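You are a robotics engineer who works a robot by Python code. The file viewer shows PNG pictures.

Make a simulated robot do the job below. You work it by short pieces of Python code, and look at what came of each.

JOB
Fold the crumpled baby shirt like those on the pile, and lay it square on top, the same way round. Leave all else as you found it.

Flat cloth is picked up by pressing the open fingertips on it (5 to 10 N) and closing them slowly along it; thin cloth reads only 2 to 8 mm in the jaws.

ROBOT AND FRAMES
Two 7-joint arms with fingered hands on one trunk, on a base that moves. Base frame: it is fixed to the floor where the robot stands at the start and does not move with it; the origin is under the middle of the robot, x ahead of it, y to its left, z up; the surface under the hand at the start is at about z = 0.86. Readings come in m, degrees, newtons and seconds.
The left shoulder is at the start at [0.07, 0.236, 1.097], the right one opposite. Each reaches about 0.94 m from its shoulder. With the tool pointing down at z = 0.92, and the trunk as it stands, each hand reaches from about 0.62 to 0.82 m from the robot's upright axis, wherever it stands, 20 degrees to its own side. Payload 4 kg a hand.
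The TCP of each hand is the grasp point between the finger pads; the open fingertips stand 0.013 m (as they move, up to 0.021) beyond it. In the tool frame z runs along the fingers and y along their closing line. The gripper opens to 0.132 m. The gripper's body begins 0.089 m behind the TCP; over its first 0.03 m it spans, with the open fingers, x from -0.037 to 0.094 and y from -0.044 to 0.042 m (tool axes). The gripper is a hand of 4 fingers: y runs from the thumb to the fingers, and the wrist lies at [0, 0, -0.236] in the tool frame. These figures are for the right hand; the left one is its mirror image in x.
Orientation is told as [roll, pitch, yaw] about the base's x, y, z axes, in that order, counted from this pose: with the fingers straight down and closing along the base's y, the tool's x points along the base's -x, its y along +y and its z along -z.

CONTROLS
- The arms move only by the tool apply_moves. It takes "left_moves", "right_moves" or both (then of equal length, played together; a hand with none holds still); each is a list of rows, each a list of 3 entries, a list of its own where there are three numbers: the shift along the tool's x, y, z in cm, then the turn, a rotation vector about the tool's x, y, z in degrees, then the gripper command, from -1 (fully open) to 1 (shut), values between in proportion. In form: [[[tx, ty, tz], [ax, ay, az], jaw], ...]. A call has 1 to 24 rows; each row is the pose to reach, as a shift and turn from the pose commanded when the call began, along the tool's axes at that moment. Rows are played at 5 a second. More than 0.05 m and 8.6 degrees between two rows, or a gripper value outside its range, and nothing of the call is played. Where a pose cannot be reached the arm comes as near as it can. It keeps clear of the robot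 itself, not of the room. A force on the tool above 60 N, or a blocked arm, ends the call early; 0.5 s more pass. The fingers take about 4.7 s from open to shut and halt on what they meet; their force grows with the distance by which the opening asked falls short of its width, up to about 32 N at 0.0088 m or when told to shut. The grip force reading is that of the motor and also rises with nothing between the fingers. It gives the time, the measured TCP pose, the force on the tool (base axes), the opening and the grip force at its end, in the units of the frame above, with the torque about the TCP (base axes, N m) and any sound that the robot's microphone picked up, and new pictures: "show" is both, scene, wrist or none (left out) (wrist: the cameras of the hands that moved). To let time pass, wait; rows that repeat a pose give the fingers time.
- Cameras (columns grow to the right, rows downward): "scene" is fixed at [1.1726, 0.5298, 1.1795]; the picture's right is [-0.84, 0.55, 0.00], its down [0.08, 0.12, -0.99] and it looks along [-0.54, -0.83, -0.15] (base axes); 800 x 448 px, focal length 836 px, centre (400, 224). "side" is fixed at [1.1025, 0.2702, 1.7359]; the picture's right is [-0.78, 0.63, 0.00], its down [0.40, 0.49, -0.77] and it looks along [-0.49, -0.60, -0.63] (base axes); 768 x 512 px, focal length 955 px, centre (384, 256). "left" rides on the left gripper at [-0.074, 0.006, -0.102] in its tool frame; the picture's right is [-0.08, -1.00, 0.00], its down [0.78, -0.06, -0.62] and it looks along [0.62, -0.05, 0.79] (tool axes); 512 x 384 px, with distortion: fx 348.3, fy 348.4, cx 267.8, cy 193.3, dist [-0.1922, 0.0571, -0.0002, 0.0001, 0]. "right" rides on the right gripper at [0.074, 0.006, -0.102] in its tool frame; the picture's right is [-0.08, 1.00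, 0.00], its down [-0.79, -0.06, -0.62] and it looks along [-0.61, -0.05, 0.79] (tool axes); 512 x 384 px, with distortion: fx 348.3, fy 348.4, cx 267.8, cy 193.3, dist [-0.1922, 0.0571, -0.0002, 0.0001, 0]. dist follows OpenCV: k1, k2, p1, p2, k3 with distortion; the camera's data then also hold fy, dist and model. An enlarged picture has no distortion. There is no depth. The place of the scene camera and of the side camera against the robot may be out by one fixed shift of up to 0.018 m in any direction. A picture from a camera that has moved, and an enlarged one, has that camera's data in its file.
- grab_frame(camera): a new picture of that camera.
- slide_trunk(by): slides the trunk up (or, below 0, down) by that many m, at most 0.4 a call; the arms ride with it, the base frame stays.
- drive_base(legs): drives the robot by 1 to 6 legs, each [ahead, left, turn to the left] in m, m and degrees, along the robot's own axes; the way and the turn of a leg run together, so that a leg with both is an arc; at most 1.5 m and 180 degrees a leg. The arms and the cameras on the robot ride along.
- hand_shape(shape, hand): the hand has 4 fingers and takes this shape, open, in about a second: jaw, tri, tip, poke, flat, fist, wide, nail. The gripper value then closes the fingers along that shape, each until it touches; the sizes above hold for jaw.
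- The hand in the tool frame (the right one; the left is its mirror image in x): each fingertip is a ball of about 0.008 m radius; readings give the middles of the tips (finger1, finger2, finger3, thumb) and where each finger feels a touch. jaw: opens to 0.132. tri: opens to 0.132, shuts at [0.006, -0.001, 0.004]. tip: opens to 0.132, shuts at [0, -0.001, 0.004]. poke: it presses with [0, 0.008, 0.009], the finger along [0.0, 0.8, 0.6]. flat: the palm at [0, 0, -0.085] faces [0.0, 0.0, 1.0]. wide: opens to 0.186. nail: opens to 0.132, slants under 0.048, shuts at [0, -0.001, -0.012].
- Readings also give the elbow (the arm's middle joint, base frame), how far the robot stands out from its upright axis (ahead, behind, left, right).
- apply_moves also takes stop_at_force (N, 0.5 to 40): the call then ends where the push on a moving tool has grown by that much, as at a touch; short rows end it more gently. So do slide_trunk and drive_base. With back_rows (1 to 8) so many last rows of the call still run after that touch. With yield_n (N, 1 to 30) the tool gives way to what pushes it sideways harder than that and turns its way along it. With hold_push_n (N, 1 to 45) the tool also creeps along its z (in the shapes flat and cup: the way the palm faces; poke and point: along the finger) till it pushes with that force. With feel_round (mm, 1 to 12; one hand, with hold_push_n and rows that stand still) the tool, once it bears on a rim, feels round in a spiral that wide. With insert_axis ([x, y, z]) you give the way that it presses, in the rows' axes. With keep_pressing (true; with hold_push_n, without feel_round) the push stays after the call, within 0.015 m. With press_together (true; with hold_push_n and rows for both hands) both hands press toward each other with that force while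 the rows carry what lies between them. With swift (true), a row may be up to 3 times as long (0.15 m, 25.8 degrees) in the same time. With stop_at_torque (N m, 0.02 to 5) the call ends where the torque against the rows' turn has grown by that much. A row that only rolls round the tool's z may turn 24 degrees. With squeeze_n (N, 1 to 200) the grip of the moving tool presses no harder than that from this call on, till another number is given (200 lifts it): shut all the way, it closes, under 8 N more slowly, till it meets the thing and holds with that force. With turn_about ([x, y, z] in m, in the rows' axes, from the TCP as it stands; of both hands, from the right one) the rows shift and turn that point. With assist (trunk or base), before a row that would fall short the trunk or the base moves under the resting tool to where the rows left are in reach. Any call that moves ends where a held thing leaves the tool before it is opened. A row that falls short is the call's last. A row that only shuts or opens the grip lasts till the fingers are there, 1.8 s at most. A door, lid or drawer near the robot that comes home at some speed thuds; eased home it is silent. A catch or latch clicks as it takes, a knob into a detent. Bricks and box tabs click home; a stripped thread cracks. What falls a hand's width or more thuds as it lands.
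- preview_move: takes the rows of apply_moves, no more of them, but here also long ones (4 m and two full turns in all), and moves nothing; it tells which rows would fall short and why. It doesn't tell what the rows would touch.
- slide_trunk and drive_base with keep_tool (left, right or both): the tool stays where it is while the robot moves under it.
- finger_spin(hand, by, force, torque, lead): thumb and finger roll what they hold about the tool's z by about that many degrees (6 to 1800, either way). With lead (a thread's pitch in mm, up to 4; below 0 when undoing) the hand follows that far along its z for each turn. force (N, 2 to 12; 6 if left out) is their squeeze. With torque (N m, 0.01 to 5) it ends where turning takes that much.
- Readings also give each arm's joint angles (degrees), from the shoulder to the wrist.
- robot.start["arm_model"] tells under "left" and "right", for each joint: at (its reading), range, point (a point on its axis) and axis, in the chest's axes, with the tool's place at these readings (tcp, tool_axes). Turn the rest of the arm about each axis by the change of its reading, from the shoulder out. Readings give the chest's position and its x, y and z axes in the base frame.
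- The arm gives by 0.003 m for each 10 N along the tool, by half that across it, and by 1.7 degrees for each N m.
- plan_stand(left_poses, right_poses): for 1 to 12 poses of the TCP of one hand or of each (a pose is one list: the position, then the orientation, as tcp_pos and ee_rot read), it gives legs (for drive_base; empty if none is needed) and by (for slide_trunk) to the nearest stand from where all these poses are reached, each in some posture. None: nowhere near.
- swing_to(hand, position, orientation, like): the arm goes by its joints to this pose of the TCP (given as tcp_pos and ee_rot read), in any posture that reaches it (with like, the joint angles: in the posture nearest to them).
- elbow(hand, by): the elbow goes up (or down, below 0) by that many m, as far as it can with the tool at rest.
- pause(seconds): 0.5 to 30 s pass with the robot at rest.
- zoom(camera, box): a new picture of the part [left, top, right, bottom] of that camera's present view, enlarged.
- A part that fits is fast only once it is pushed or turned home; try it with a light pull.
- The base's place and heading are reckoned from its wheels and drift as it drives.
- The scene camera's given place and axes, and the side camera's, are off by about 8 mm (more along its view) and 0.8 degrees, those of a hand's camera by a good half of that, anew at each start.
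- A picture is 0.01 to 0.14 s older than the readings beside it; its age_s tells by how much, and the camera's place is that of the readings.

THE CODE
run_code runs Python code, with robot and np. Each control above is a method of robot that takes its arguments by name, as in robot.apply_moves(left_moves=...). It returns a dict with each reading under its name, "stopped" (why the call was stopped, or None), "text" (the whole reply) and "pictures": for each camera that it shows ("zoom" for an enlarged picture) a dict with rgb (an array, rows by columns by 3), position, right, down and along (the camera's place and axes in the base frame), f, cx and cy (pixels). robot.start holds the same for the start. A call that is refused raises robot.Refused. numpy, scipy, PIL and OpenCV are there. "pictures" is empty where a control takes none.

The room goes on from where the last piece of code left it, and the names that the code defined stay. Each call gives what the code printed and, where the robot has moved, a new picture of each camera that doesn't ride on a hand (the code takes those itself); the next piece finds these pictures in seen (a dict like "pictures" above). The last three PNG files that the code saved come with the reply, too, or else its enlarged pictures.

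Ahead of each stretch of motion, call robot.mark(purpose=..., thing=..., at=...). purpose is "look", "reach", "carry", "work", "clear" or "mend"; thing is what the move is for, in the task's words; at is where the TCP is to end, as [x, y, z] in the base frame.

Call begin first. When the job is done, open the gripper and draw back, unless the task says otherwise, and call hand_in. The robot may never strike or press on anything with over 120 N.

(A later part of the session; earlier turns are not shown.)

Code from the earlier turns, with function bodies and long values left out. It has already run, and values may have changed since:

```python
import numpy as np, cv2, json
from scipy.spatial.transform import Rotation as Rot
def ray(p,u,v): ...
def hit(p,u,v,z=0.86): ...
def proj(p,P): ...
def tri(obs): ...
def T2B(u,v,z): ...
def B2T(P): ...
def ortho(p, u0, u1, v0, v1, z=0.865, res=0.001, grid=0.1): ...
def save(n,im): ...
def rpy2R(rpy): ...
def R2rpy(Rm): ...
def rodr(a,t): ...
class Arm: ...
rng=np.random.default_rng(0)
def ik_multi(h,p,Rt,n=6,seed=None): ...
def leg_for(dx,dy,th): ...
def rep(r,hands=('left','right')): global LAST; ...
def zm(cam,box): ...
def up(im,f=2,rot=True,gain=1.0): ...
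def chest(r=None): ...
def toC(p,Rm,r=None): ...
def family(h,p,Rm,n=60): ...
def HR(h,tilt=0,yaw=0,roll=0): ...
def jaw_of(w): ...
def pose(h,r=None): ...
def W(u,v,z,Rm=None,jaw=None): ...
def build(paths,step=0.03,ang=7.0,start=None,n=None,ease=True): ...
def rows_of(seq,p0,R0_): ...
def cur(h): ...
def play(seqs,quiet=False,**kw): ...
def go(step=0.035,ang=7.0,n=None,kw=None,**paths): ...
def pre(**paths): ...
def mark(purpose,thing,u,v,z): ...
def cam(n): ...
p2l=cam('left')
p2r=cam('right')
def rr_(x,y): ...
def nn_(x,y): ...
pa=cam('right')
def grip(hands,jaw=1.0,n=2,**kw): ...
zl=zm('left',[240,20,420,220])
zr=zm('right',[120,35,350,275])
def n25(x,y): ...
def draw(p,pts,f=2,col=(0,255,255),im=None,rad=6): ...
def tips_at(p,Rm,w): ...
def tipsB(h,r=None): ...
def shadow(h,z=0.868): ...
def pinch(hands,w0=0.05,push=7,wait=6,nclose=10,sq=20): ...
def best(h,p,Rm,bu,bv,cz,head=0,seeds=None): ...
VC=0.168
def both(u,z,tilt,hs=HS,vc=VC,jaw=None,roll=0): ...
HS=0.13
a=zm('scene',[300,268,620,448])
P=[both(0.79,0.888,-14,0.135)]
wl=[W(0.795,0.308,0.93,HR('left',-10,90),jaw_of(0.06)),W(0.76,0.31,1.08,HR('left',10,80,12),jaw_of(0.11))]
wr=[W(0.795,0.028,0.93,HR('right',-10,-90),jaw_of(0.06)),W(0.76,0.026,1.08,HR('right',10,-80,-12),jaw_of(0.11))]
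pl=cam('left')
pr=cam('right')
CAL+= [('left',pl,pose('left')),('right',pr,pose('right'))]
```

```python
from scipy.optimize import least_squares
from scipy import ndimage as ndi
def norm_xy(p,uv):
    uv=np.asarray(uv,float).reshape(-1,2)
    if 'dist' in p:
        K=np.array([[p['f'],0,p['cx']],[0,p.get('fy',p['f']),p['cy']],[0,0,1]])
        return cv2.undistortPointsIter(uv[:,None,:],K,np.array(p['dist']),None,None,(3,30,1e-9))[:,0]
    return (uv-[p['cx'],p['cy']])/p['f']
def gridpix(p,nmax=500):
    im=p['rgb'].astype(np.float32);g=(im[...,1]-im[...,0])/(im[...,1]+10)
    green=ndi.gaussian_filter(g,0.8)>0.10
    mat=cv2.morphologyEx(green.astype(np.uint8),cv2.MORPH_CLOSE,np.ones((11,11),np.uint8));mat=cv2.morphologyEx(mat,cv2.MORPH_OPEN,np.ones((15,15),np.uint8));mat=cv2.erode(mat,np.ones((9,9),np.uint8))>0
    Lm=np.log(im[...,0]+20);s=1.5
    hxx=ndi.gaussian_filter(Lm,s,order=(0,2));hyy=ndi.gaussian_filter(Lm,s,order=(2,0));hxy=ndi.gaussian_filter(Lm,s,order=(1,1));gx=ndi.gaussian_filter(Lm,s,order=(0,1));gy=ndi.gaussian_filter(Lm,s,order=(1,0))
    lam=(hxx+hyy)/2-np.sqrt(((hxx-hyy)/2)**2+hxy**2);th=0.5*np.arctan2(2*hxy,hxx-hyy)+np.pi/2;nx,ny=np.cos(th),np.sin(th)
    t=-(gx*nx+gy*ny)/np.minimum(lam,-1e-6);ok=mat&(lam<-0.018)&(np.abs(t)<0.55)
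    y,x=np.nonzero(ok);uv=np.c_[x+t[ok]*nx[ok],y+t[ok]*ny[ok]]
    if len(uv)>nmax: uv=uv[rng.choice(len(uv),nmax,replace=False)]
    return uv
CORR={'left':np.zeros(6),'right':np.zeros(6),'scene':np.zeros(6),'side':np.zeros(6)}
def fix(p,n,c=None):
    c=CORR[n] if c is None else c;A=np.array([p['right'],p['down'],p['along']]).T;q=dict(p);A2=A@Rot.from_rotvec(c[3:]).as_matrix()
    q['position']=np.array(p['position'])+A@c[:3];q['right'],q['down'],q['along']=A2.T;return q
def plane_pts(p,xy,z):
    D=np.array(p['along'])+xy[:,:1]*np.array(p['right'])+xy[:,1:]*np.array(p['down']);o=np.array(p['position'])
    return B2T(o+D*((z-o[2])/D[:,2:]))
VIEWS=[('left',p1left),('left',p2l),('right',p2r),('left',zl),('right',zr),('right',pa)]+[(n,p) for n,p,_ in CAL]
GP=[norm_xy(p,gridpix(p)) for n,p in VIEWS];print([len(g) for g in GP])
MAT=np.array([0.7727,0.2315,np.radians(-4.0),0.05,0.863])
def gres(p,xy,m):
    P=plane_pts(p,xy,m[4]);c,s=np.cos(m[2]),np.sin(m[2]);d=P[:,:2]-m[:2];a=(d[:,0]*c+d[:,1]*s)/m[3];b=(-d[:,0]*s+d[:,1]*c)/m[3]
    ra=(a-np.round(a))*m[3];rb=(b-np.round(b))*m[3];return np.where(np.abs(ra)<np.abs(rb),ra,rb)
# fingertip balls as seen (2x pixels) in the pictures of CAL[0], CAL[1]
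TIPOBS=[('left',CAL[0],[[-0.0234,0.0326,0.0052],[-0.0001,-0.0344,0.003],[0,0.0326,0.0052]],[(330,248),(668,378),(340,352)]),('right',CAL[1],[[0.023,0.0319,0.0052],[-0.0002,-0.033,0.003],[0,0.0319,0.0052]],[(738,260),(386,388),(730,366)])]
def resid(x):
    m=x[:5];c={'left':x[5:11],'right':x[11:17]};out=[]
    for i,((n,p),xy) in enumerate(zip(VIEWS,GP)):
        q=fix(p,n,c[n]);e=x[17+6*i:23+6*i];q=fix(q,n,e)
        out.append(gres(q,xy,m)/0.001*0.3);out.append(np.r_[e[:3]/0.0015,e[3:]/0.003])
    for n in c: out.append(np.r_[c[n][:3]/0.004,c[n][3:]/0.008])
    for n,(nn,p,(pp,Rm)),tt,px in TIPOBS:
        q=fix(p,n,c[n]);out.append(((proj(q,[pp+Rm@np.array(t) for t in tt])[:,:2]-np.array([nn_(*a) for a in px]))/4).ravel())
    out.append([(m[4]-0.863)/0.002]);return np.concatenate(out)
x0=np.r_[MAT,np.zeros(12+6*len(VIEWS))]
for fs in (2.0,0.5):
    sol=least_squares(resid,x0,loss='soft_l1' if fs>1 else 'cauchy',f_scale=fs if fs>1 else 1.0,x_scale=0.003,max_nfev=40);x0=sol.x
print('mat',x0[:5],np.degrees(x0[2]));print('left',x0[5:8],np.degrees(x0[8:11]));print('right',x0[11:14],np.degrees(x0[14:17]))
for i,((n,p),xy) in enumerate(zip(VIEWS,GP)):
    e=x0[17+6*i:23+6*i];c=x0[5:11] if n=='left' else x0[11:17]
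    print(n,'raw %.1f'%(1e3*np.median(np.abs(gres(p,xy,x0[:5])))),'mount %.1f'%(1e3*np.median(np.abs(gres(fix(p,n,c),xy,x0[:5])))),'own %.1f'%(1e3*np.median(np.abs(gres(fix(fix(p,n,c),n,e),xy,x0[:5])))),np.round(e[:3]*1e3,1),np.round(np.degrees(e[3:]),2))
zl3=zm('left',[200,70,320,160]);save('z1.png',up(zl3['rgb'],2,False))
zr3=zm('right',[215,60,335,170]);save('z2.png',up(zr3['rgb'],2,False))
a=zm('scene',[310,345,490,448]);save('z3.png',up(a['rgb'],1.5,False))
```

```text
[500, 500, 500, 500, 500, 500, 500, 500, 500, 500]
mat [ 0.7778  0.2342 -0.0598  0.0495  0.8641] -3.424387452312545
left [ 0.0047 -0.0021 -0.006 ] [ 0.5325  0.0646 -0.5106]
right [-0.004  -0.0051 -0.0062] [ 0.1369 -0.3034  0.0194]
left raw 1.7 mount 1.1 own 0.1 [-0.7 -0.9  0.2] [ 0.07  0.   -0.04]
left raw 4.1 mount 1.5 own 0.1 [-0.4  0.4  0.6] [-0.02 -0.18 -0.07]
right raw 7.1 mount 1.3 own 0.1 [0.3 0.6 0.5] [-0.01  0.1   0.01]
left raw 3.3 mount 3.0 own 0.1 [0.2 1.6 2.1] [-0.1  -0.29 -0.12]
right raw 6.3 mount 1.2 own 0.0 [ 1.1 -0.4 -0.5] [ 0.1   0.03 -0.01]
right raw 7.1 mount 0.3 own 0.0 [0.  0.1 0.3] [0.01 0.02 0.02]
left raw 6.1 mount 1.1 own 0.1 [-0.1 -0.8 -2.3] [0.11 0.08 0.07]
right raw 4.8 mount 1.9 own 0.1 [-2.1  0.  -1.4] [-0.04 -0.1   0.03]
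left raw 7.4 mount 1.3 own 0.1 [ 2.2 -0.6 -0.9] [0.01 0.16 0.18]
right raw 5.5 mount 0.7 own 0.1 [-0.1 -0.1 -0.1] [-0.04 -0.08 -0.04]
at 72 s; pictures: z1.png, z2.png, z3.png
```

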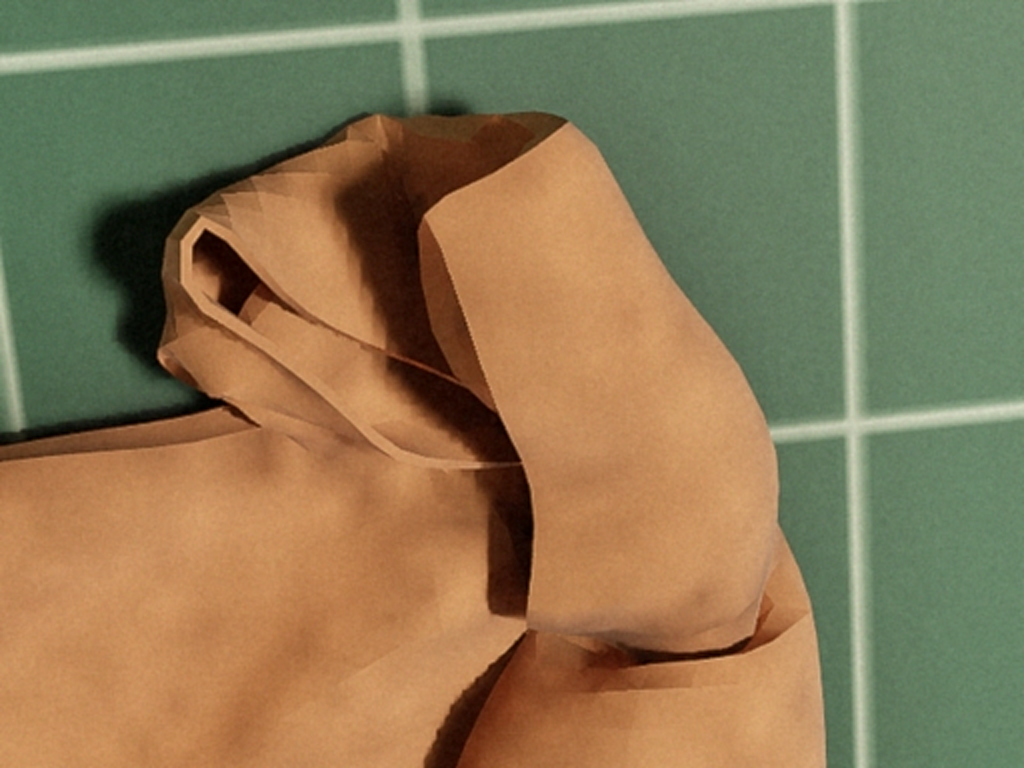

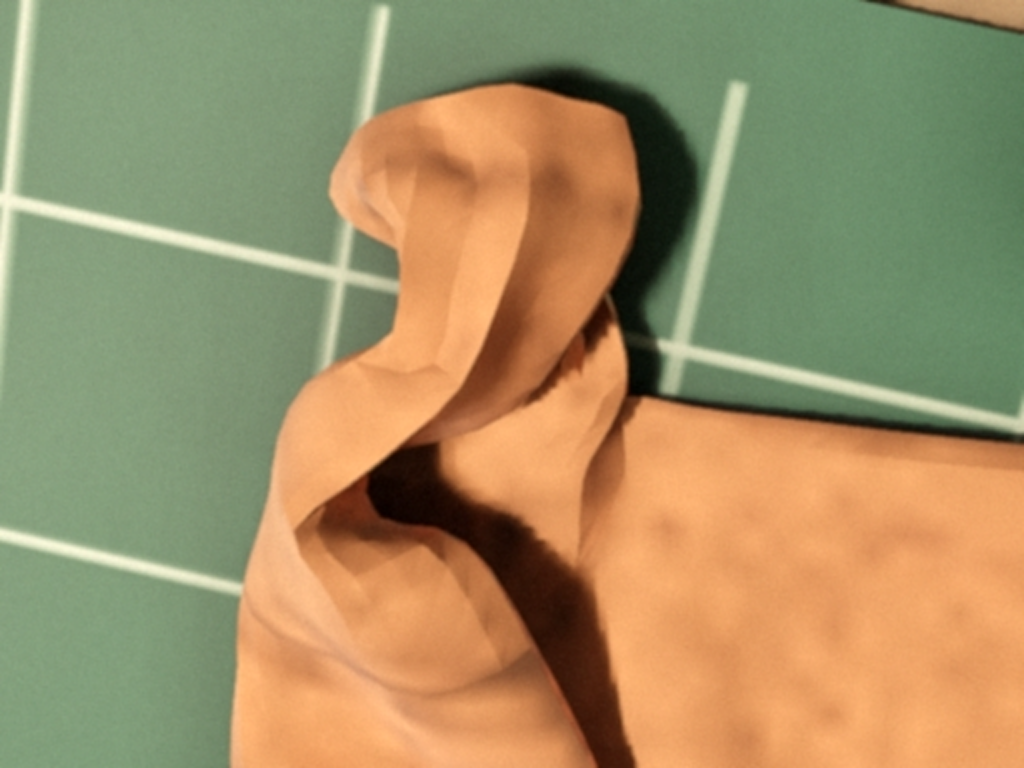

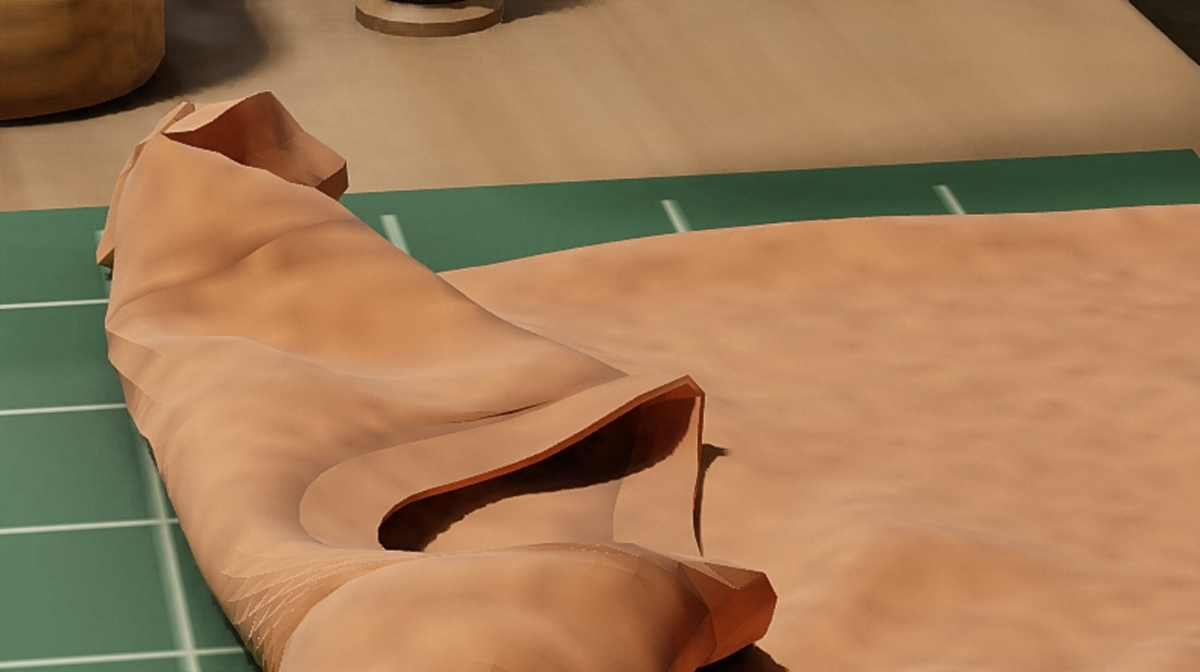

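```python
MAT=x0[:5].copy();CORR['left']=x0[5:11].copy();CORR['right']=x0[11:17].copy()
def refine(p,n):
    q=fix(p,n);uv=gridpix(p)
    if len(uv)<80: return q,np.zeros(6)
    xy=norm_xy(p,uv)
    def f(e): return np.r_[gres(fix(q,n,e),xy,MAT)/0.001*0.3,e[:3]/0.0015,e[3:]/0.003]
    e=least_squares(f,np.zeros(6),loss='soft_l1',f_scale=2,x_scale=0.003).x
    e=least_squares(f,e,loss='cauchy',f_scale=1,x_scale=0.003).x
    return fix(q,n,e),e
EE={}
def snap(n,ref=True):
    p=cam(n)
    if ref: q,EE[n]=refine(p,n)
    else: q,EE[n]=fix(p,n),np.zeros(6)
    return q
def zsnap(n,box): return fix(fix(zm(n,box),n),n,EE.get(n,np.zeros(6)))
def zarea(n,q,u0,u1,v0,v1,z=0.87):
    c=proj(q,[T2B(u,v,z) for u in(u0,u1) for v in(v0,v1)]);H,Wd=q['rgb'].shape[:2]
    return zsnap(n,[max(0,c[:,0].min()),max(0,c[:,1].min()),min(Wd,c[:,0].max()),min(H,c[:,1].max())])
ql=snap('left');qr=snap('right');print(EE)
zl4=zarea('left',ql,0.70,0.84,0.0,0.35);zr4=zarea('right',qr,0.70,0.84,0.0,0.35)
oa=ortho(zl4,0.68,0.86,-0.03,0.37,z=0.875,res=0.0003,grid=0.02);ob=ortho(zr4,0.68,0.86,-0.03,0.37,z=0.875,res=0.0003,grid=0.02)
save('o1.png',np.vstack([oa,ob]))
save('z1.png',np.hstack([up(zl4['rgb'][:,130:382],3,False),up(zr4['rgb'][:,130:382],3,False)]))
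```

```text
{'left': array([ 0.0021, -0.0006, -0.0009,  0.0001,  0.0029,  0.0033]), 'right': array([-0.0002, -0.    , -0.0002, -0.0007, -0.0012, -0.0004])}
at 72 s; pictures: o1.png, z1.png
```

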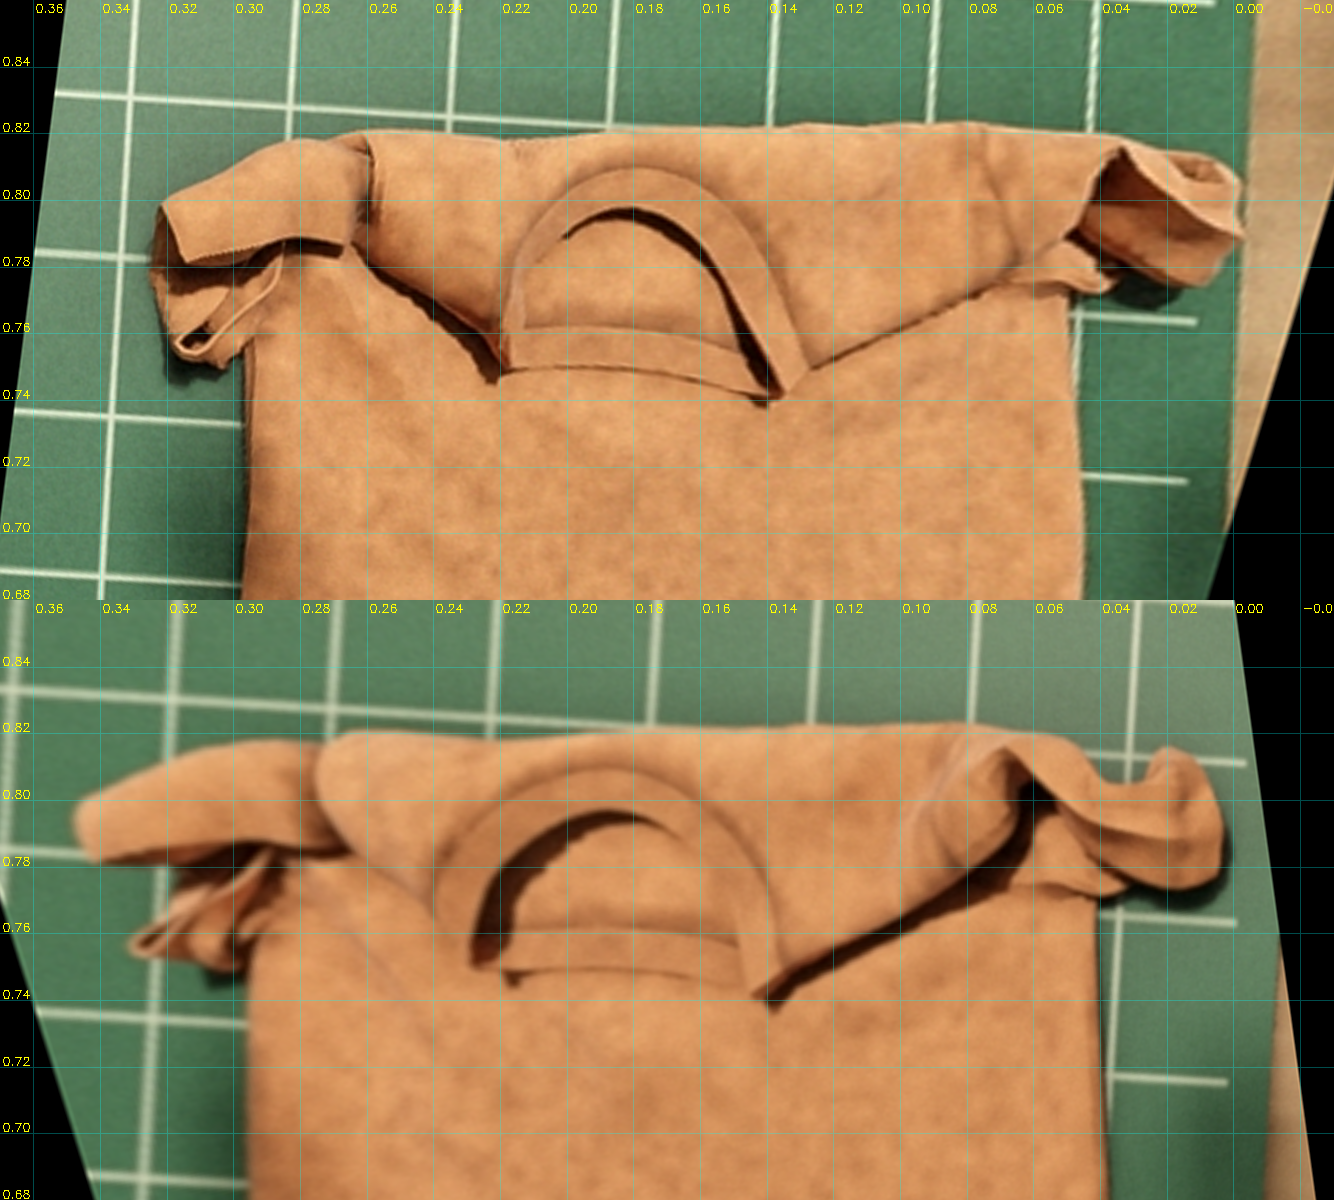

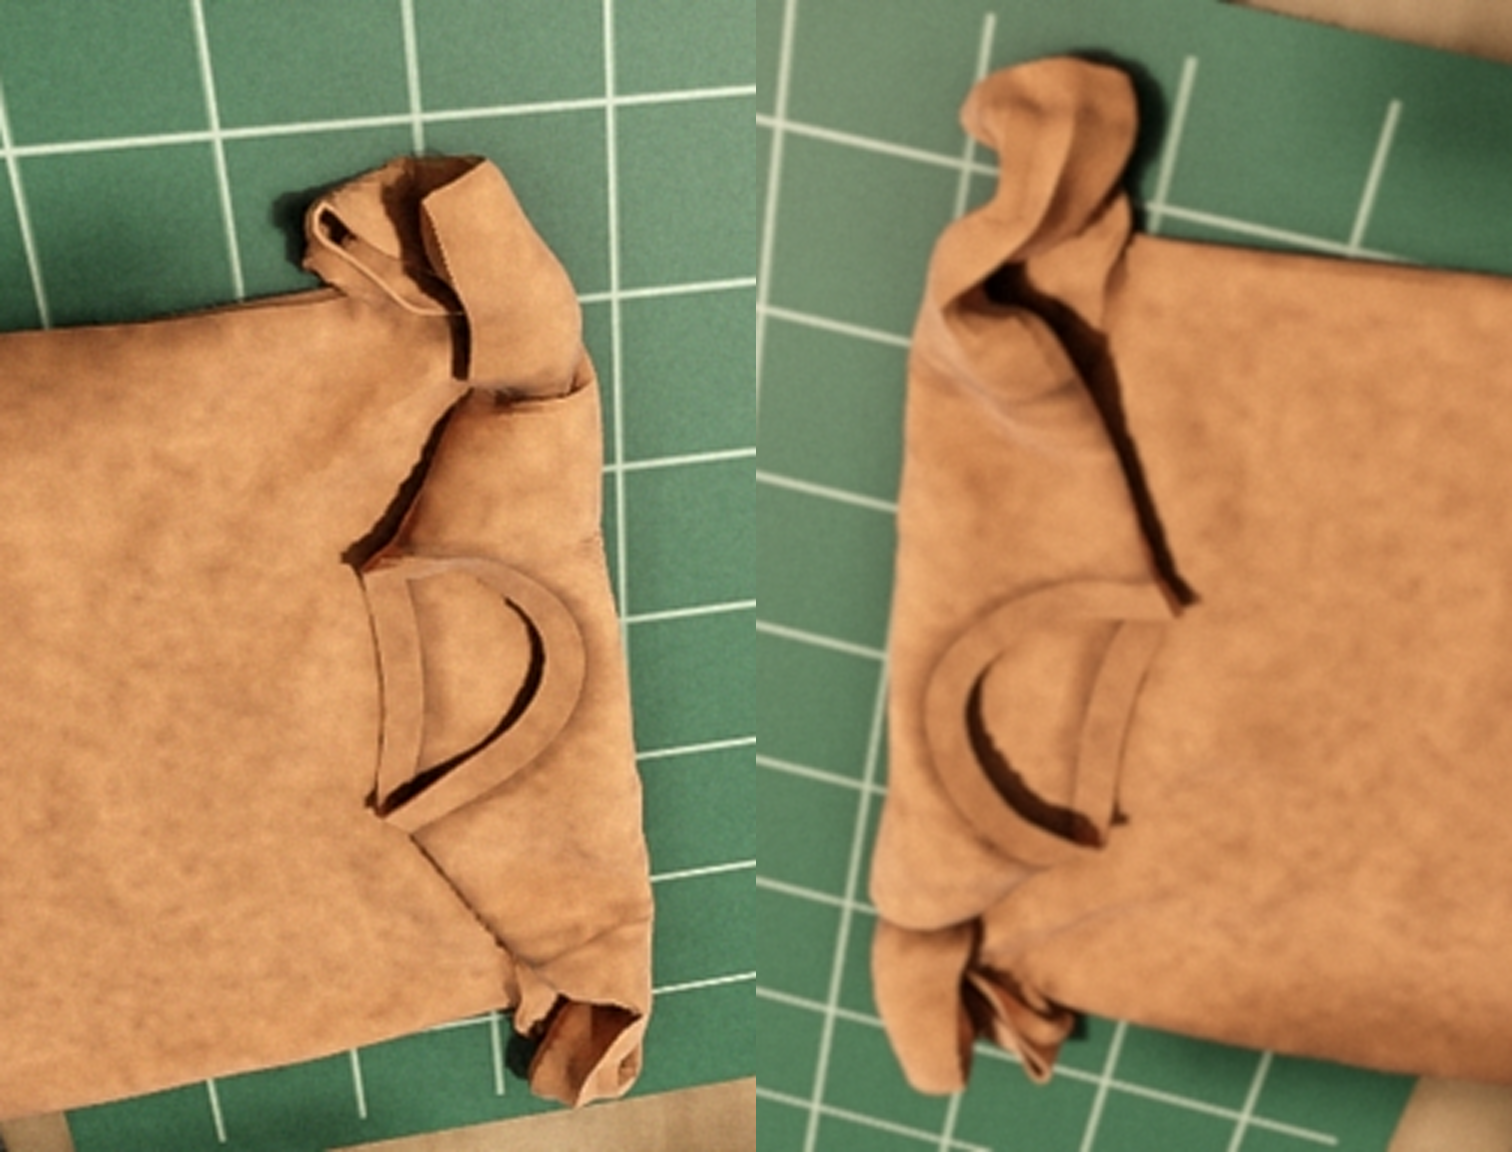

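```python
def HZ(h,psi,tilt,yaw,roll=0): return Rot.from_euler('z',psi,degrees=True).as_matrix()@HR(h,tilt,yaw,roll)
def WT(u,v,z,Rm,w,tip='finger',jaw=True):
    off=np.array([0,w/2+0.008,0.005]) if tip=='finger' else np.array([0,-w/2-0.009,0.003])
    return (T2B(u,v,z)-Rm@off,Rm,jaw_of(w) if jaw else None)
RLs=HZ('left',-20,40,90);RRs=HZ('right',20,40,-90);w=0.07
wl=[WT(0.71,0.26,0.96,HZ('left',-15,30,88),0.085),WT(0.728,0.243,0.882,RLs,w)]
wr=[WT(0.705,0.095,0.96,HZ('right',15,30,-88),0.085),WT(0.722,0.113,0.882,RRs,w)]
sl=[WT(0.81,0.245,0.881,RLs,w),WT(0.905,0.255,0.879,RLs,w)];sr=[WT(0.81,0.111,0.881,RRs,w),WT(0.912,0.101,0.879,RRs,w)]
pre(left=wl+sl,right=wr+sr)
for h,ww in (('left',wl[1]),('left',sl[1]),('right',wr[1]),('right',sr[1])): print(best(h,ww[0],ww[1],0.23,0.148,1.326))
```

```text
preview: every row is in reach
left fingertips at the last pose, as now bent (base frame): [[0.942, -0.044, 0.866], [0.927, -0.061, 0.866], [0.912, -0.078, 0.867], [1.0, -0.122, 0.948]]
right fingertips at the last pose, as now bent (base frame): [[0.879, -0.241, 0.866], [0.878, -0.218, 0.866], [0.878, -0.195, 0.865], [0.974, -0.218, 0.949]]
(24, array([ 58,  45, -87, 120, -42, -55, -66]))
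(47, array([ 67,  34, -87,  86, -37, -33, -78]))
(27, array([ 60,  34, -89, 117, -50, -60, -56]))
(46, array([ 69,  25, -89,  81, -38, -35, -75]))
at 72 s; pictures: scene, side
```

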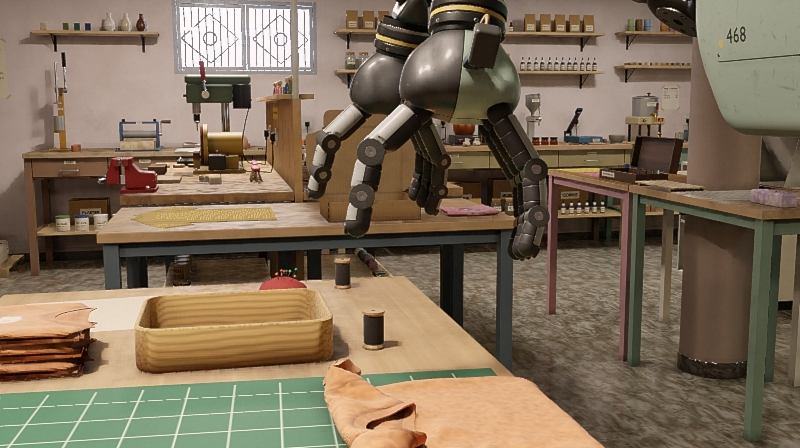

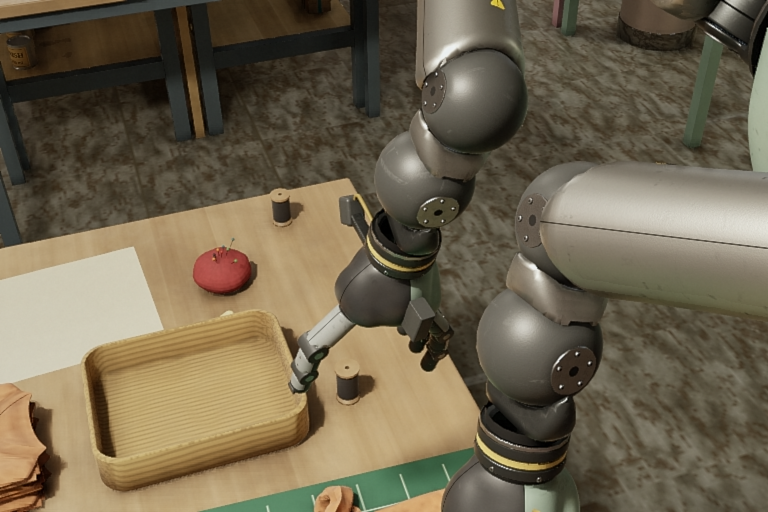

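```python
mark('reach','baby shirt collar',*B2T(wl[1][0]))
r=go(left=wl,right=wr,step=0.025)
for h in ('left','right'): print(h,B2T(tipsB(h)))
ql=snap('left');qr=snap('right');print(EE)
save('left.png',draw(ql,tipsB('left')));save('right.png',draw(qr,tipsB('right')))
a=zm('scene',[340,330,540,448]);save('z3.png',up(a['rgb'],1.5,False))
```

```text
t 75.2 stopped None base [0.2674, 0.0607, -20.6] chest z 1.3265
  left uvz [0.7556 0.2319 0.9137] rpyT [-39.7   0.2  70. ] F [0.2, -0.5, 0.7] open 0.0702 gf 0.1 q [  91.   36. -126.  122.  -30.  -50.  -45.]
  right uvz [0.7508 0.1217 0.9129] rpyT [-40.1   0.3 110.2] F [-0.1, 0.0, 0.1] open 0.0705 gf 0.0 q [  94.   19. -128.  118.  -38.  -50.  -27.]
  >> ["left joints allow a turn about the tool's z of: [140.0, -360.0]", "right joints allow a turn about the tool's z of: [360.0, -160.0]"]
left [[0.7356 0.2636 0.8824]
 [0.7276 0.2416 0.8829]
 [0.7203 0.2203 0.8825]
 [0.791  0.2194 0.9387]]
right [[0.7309 0.0904 0.882 ]
 [0.7231 0.1118 0.8814]
 [0.7149 0.1327 0.8806]
 [0.7855 0.1349 0.939 ]]
{'left': array([ 0.0017, -0.0008, -0.0022,  0.0048, -0.0003,  0.0089]), 'right': array([-0.0014, -0.0009, -0.0016,  0.0023,  0.0004, -0.0021])}
at 75 s; pictures: scene, side, left.png, right.png, z3.png
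```

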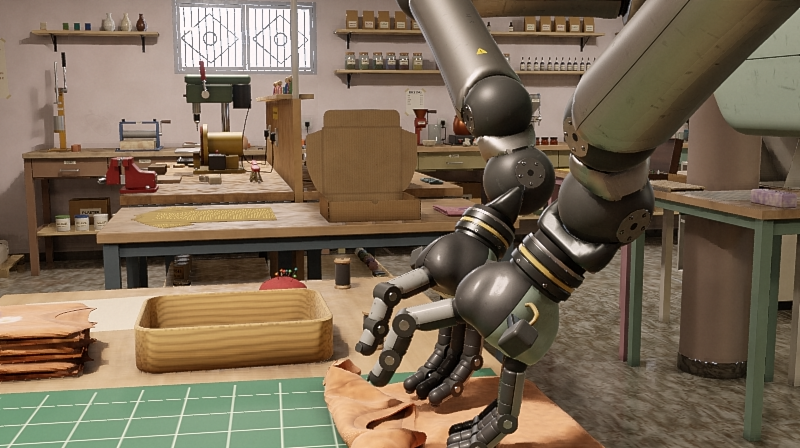

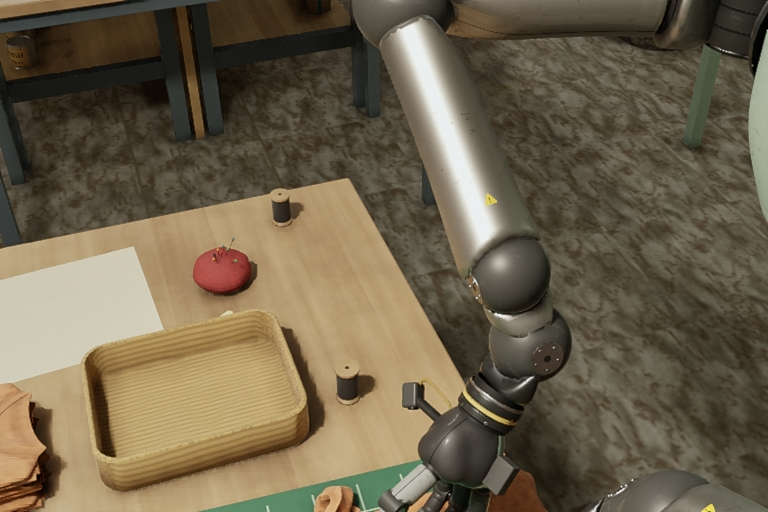

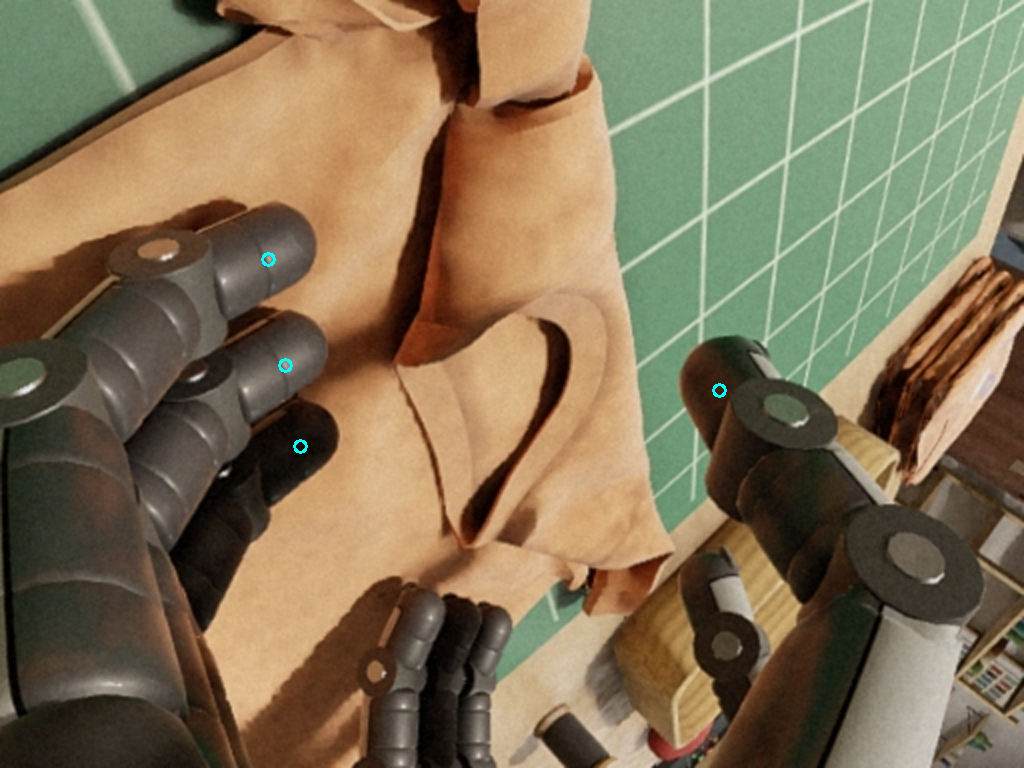

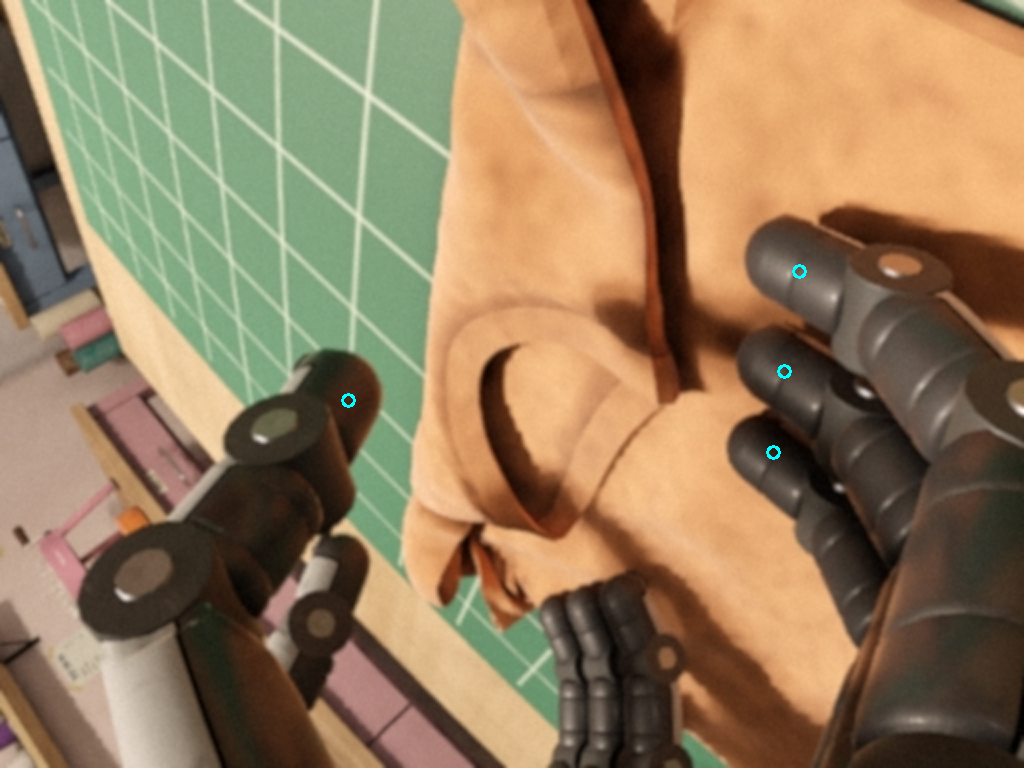

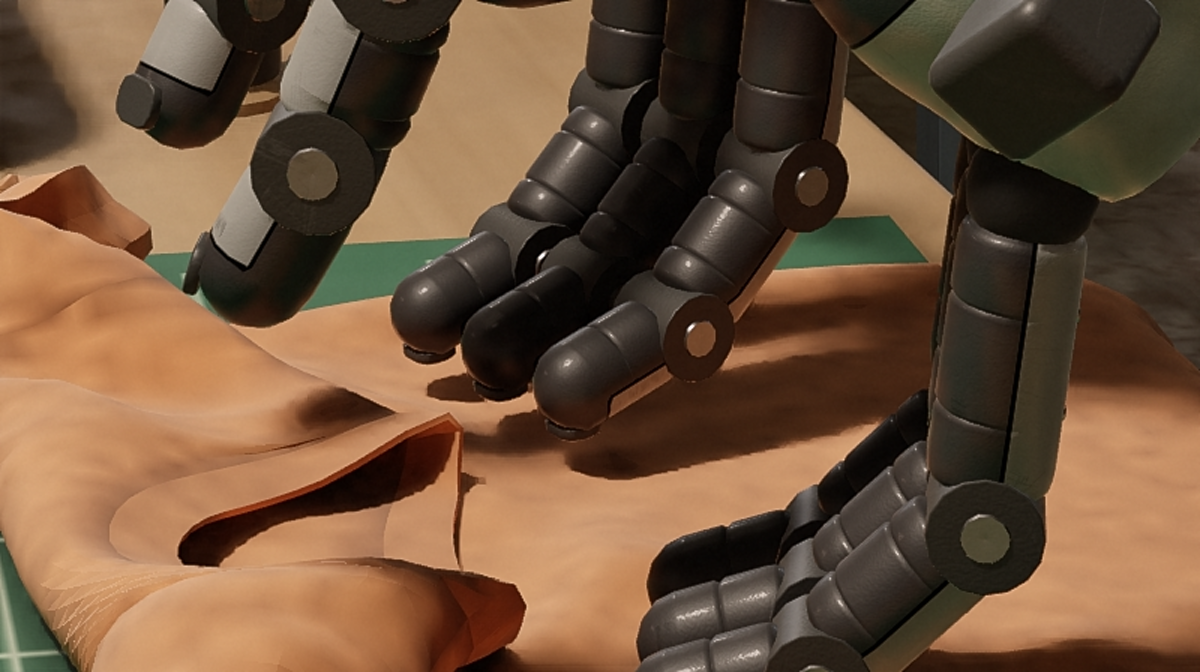

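```python
sl=[WT(0.742,0.243,0.878,RLs,w),WT(0.815,0.245,0.880,RLs,w)];sr=[WT(0.734,0.113,0.8775,RRs,w),WT(0.815,0.111,0.880,RRs,w)]
mark('work','baby shirt collar',*B2T(sl[1][0]))
r=go(left=sl,right=sr,step=0.009)
ql=snap('left');qr=snap('right')
save('left.png',up(ql['rgb'],2,False));save('right.png',up(qr['rgb'],2,False))
a=zm('scene',[260,330,460,448]);save('z3.png',up(a['rgb'],1.5,False))
```

```text
t 78.3 stopped None base [0.2674, 0.0607, -20.6] chest z 1.326
  left uvz [0.8434 0.2347 0.9119] rpyT [-40.3   0.2  70. ] F [0.1, -0.5, 0.7] open 0.0699 gf 0.0 q [  89.   35. -121.  108.  -28.  -39.  -53.]
  right uvz [0.8435 0.1214 0.9114] rpyT [-40.2  -0.1 109.8] F [-0.2, 0.1, -0.1] open 0.0705 gf 0.1 q [  92.   21. -124.  103.  -32.  -39.  -40.]
  >> ["left joints allow a turn about the tool's z of: [130.0, -360.0]", "right joints allow a turn about the tool's z of: [360.0, -150.0]"]
at 78 s; pictures: scene, side, left.png, right.png, z3.png
```

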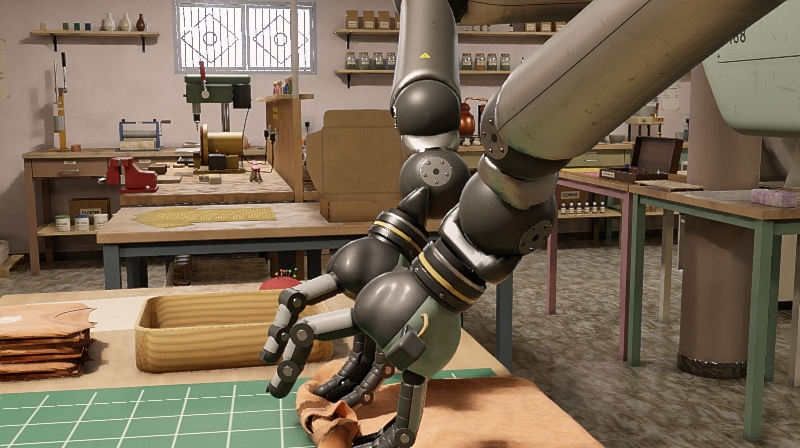

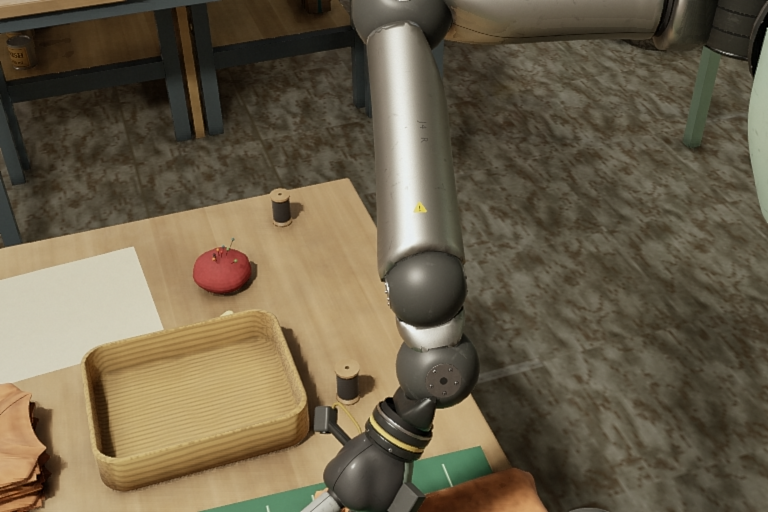

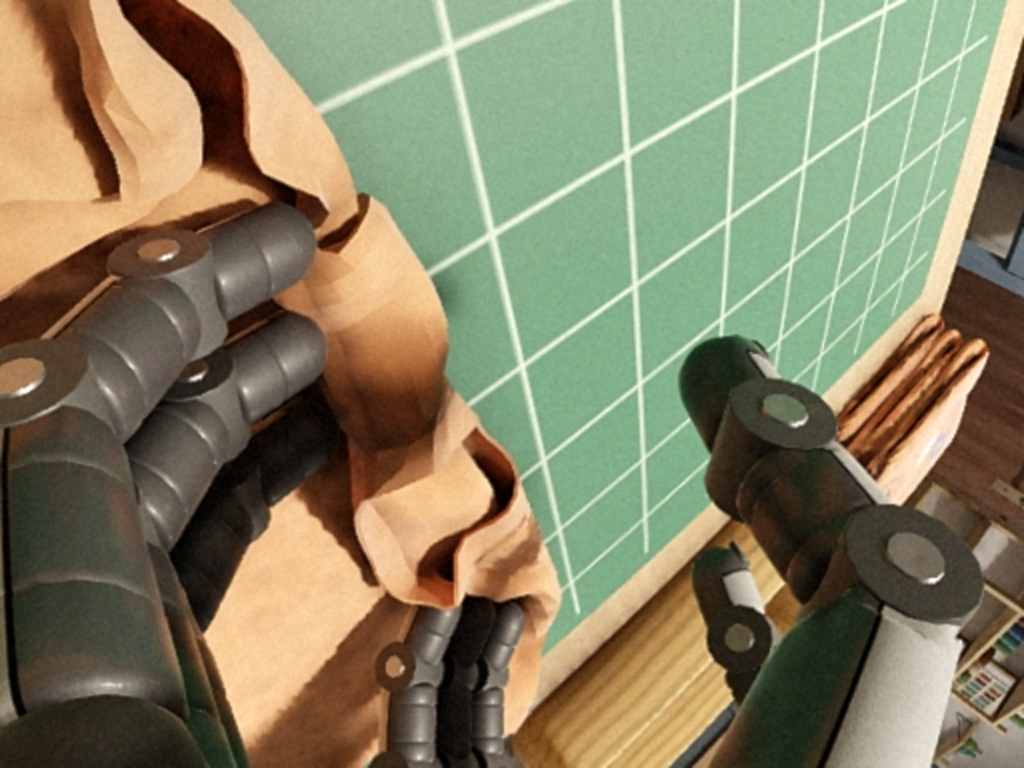

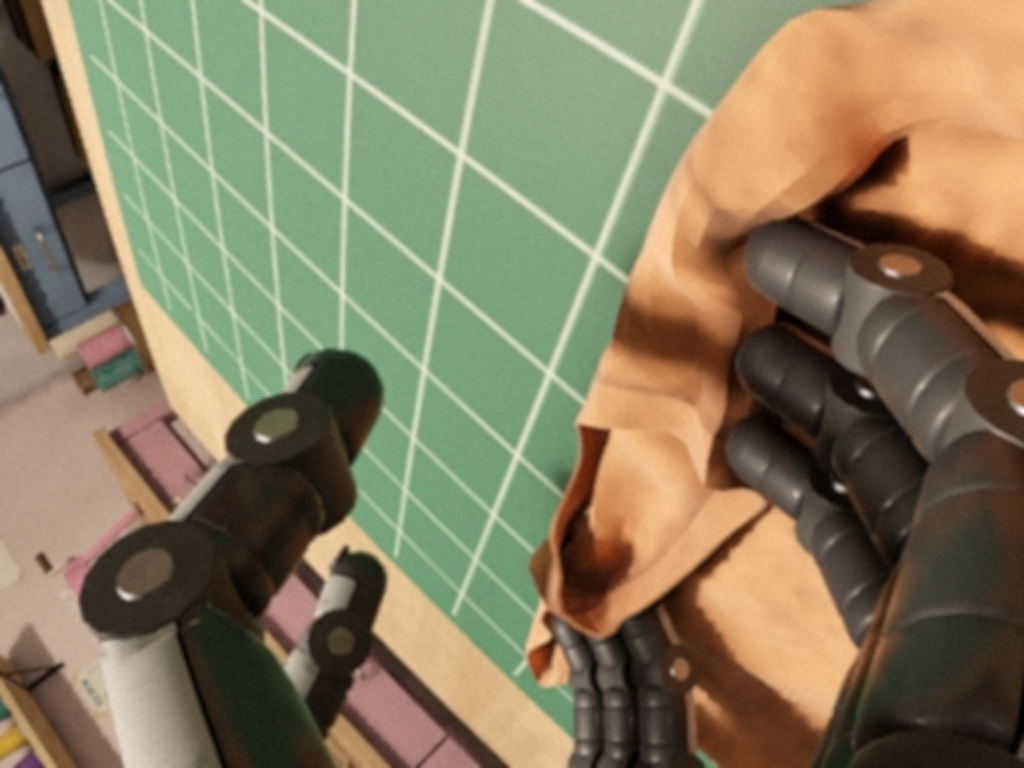

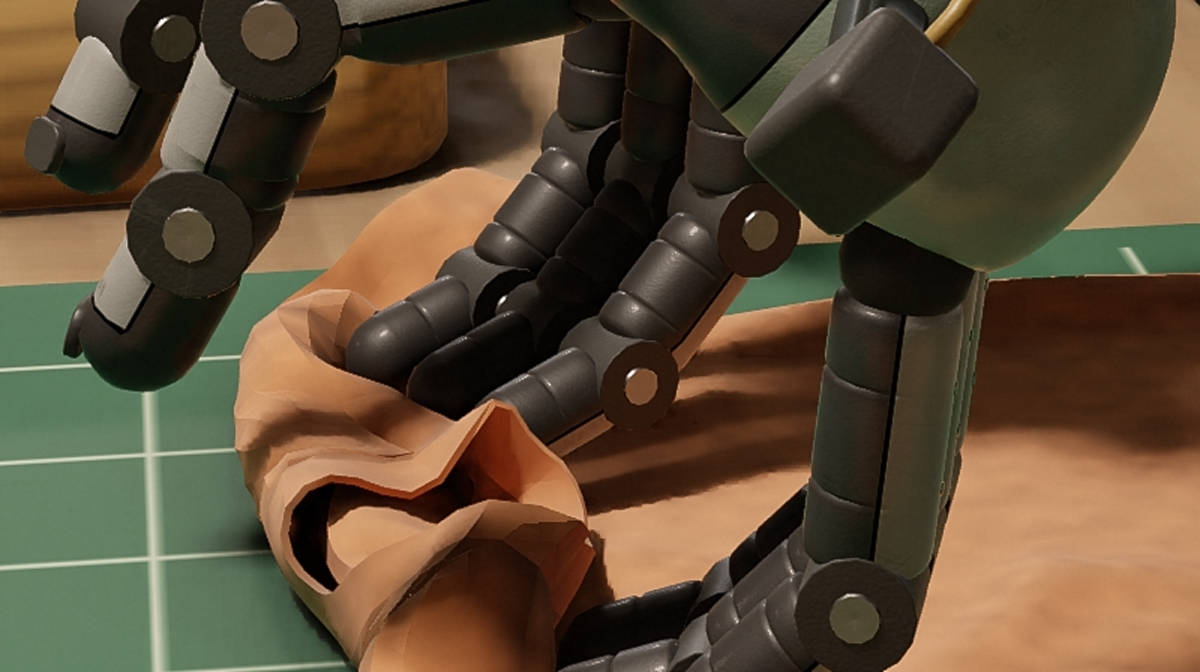

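```python
sl=[WT(0.85,0.247,0.885,RLs,w),WT(0.885,0.25,0.885,RLs,w)];sr=[WT(0.85,0.109,0.885,RRs,w),WT(0.885,0.106,0.885,RRs,w)]
mark('work','baby shirt collar',*B2T(sl[1][0]))
r=go(left=sl,right=sr,step=0.009)
ql=snap('left');qr=snap('right')
save('left.png',up(ql['rgb'],2,False));save('right.png',up(qr['rgb'],2,False))
a=zm('scene',[190,330,390,448]);save('z3.png',up(a['rgb'],1.5,False))
```

```text
t 80.6 stopped None base [0.2674, 0.0607, -20.6] chest z 1.326
  left uvz [0.9135 0.2395 0.916 ] rpyT [-40.2  -0.3  69.9] F [0.3, -0.4, 0.7] open 0.0699 gf 0.0 q [  89.   31. -120.   95.  -28.  -29.  -56.]
  right uvz [0.9129 0.1161 0.9164] rpyT [-39.8   0.1 110.3] F [-0.1, -0.1, -0.1] open 0.0705 gf 0.1 q [  93.   18. -125.   90.  -29.  -28.  -46.]
  >> ["left joints allow a turn about the tool's z of: [130.0, -360.0]", "right joints allow a turn about the tool's z of: [350.0, -140.0]"]
at 81 s; pictures: scene, side, left.png, right.png, z3.png
```

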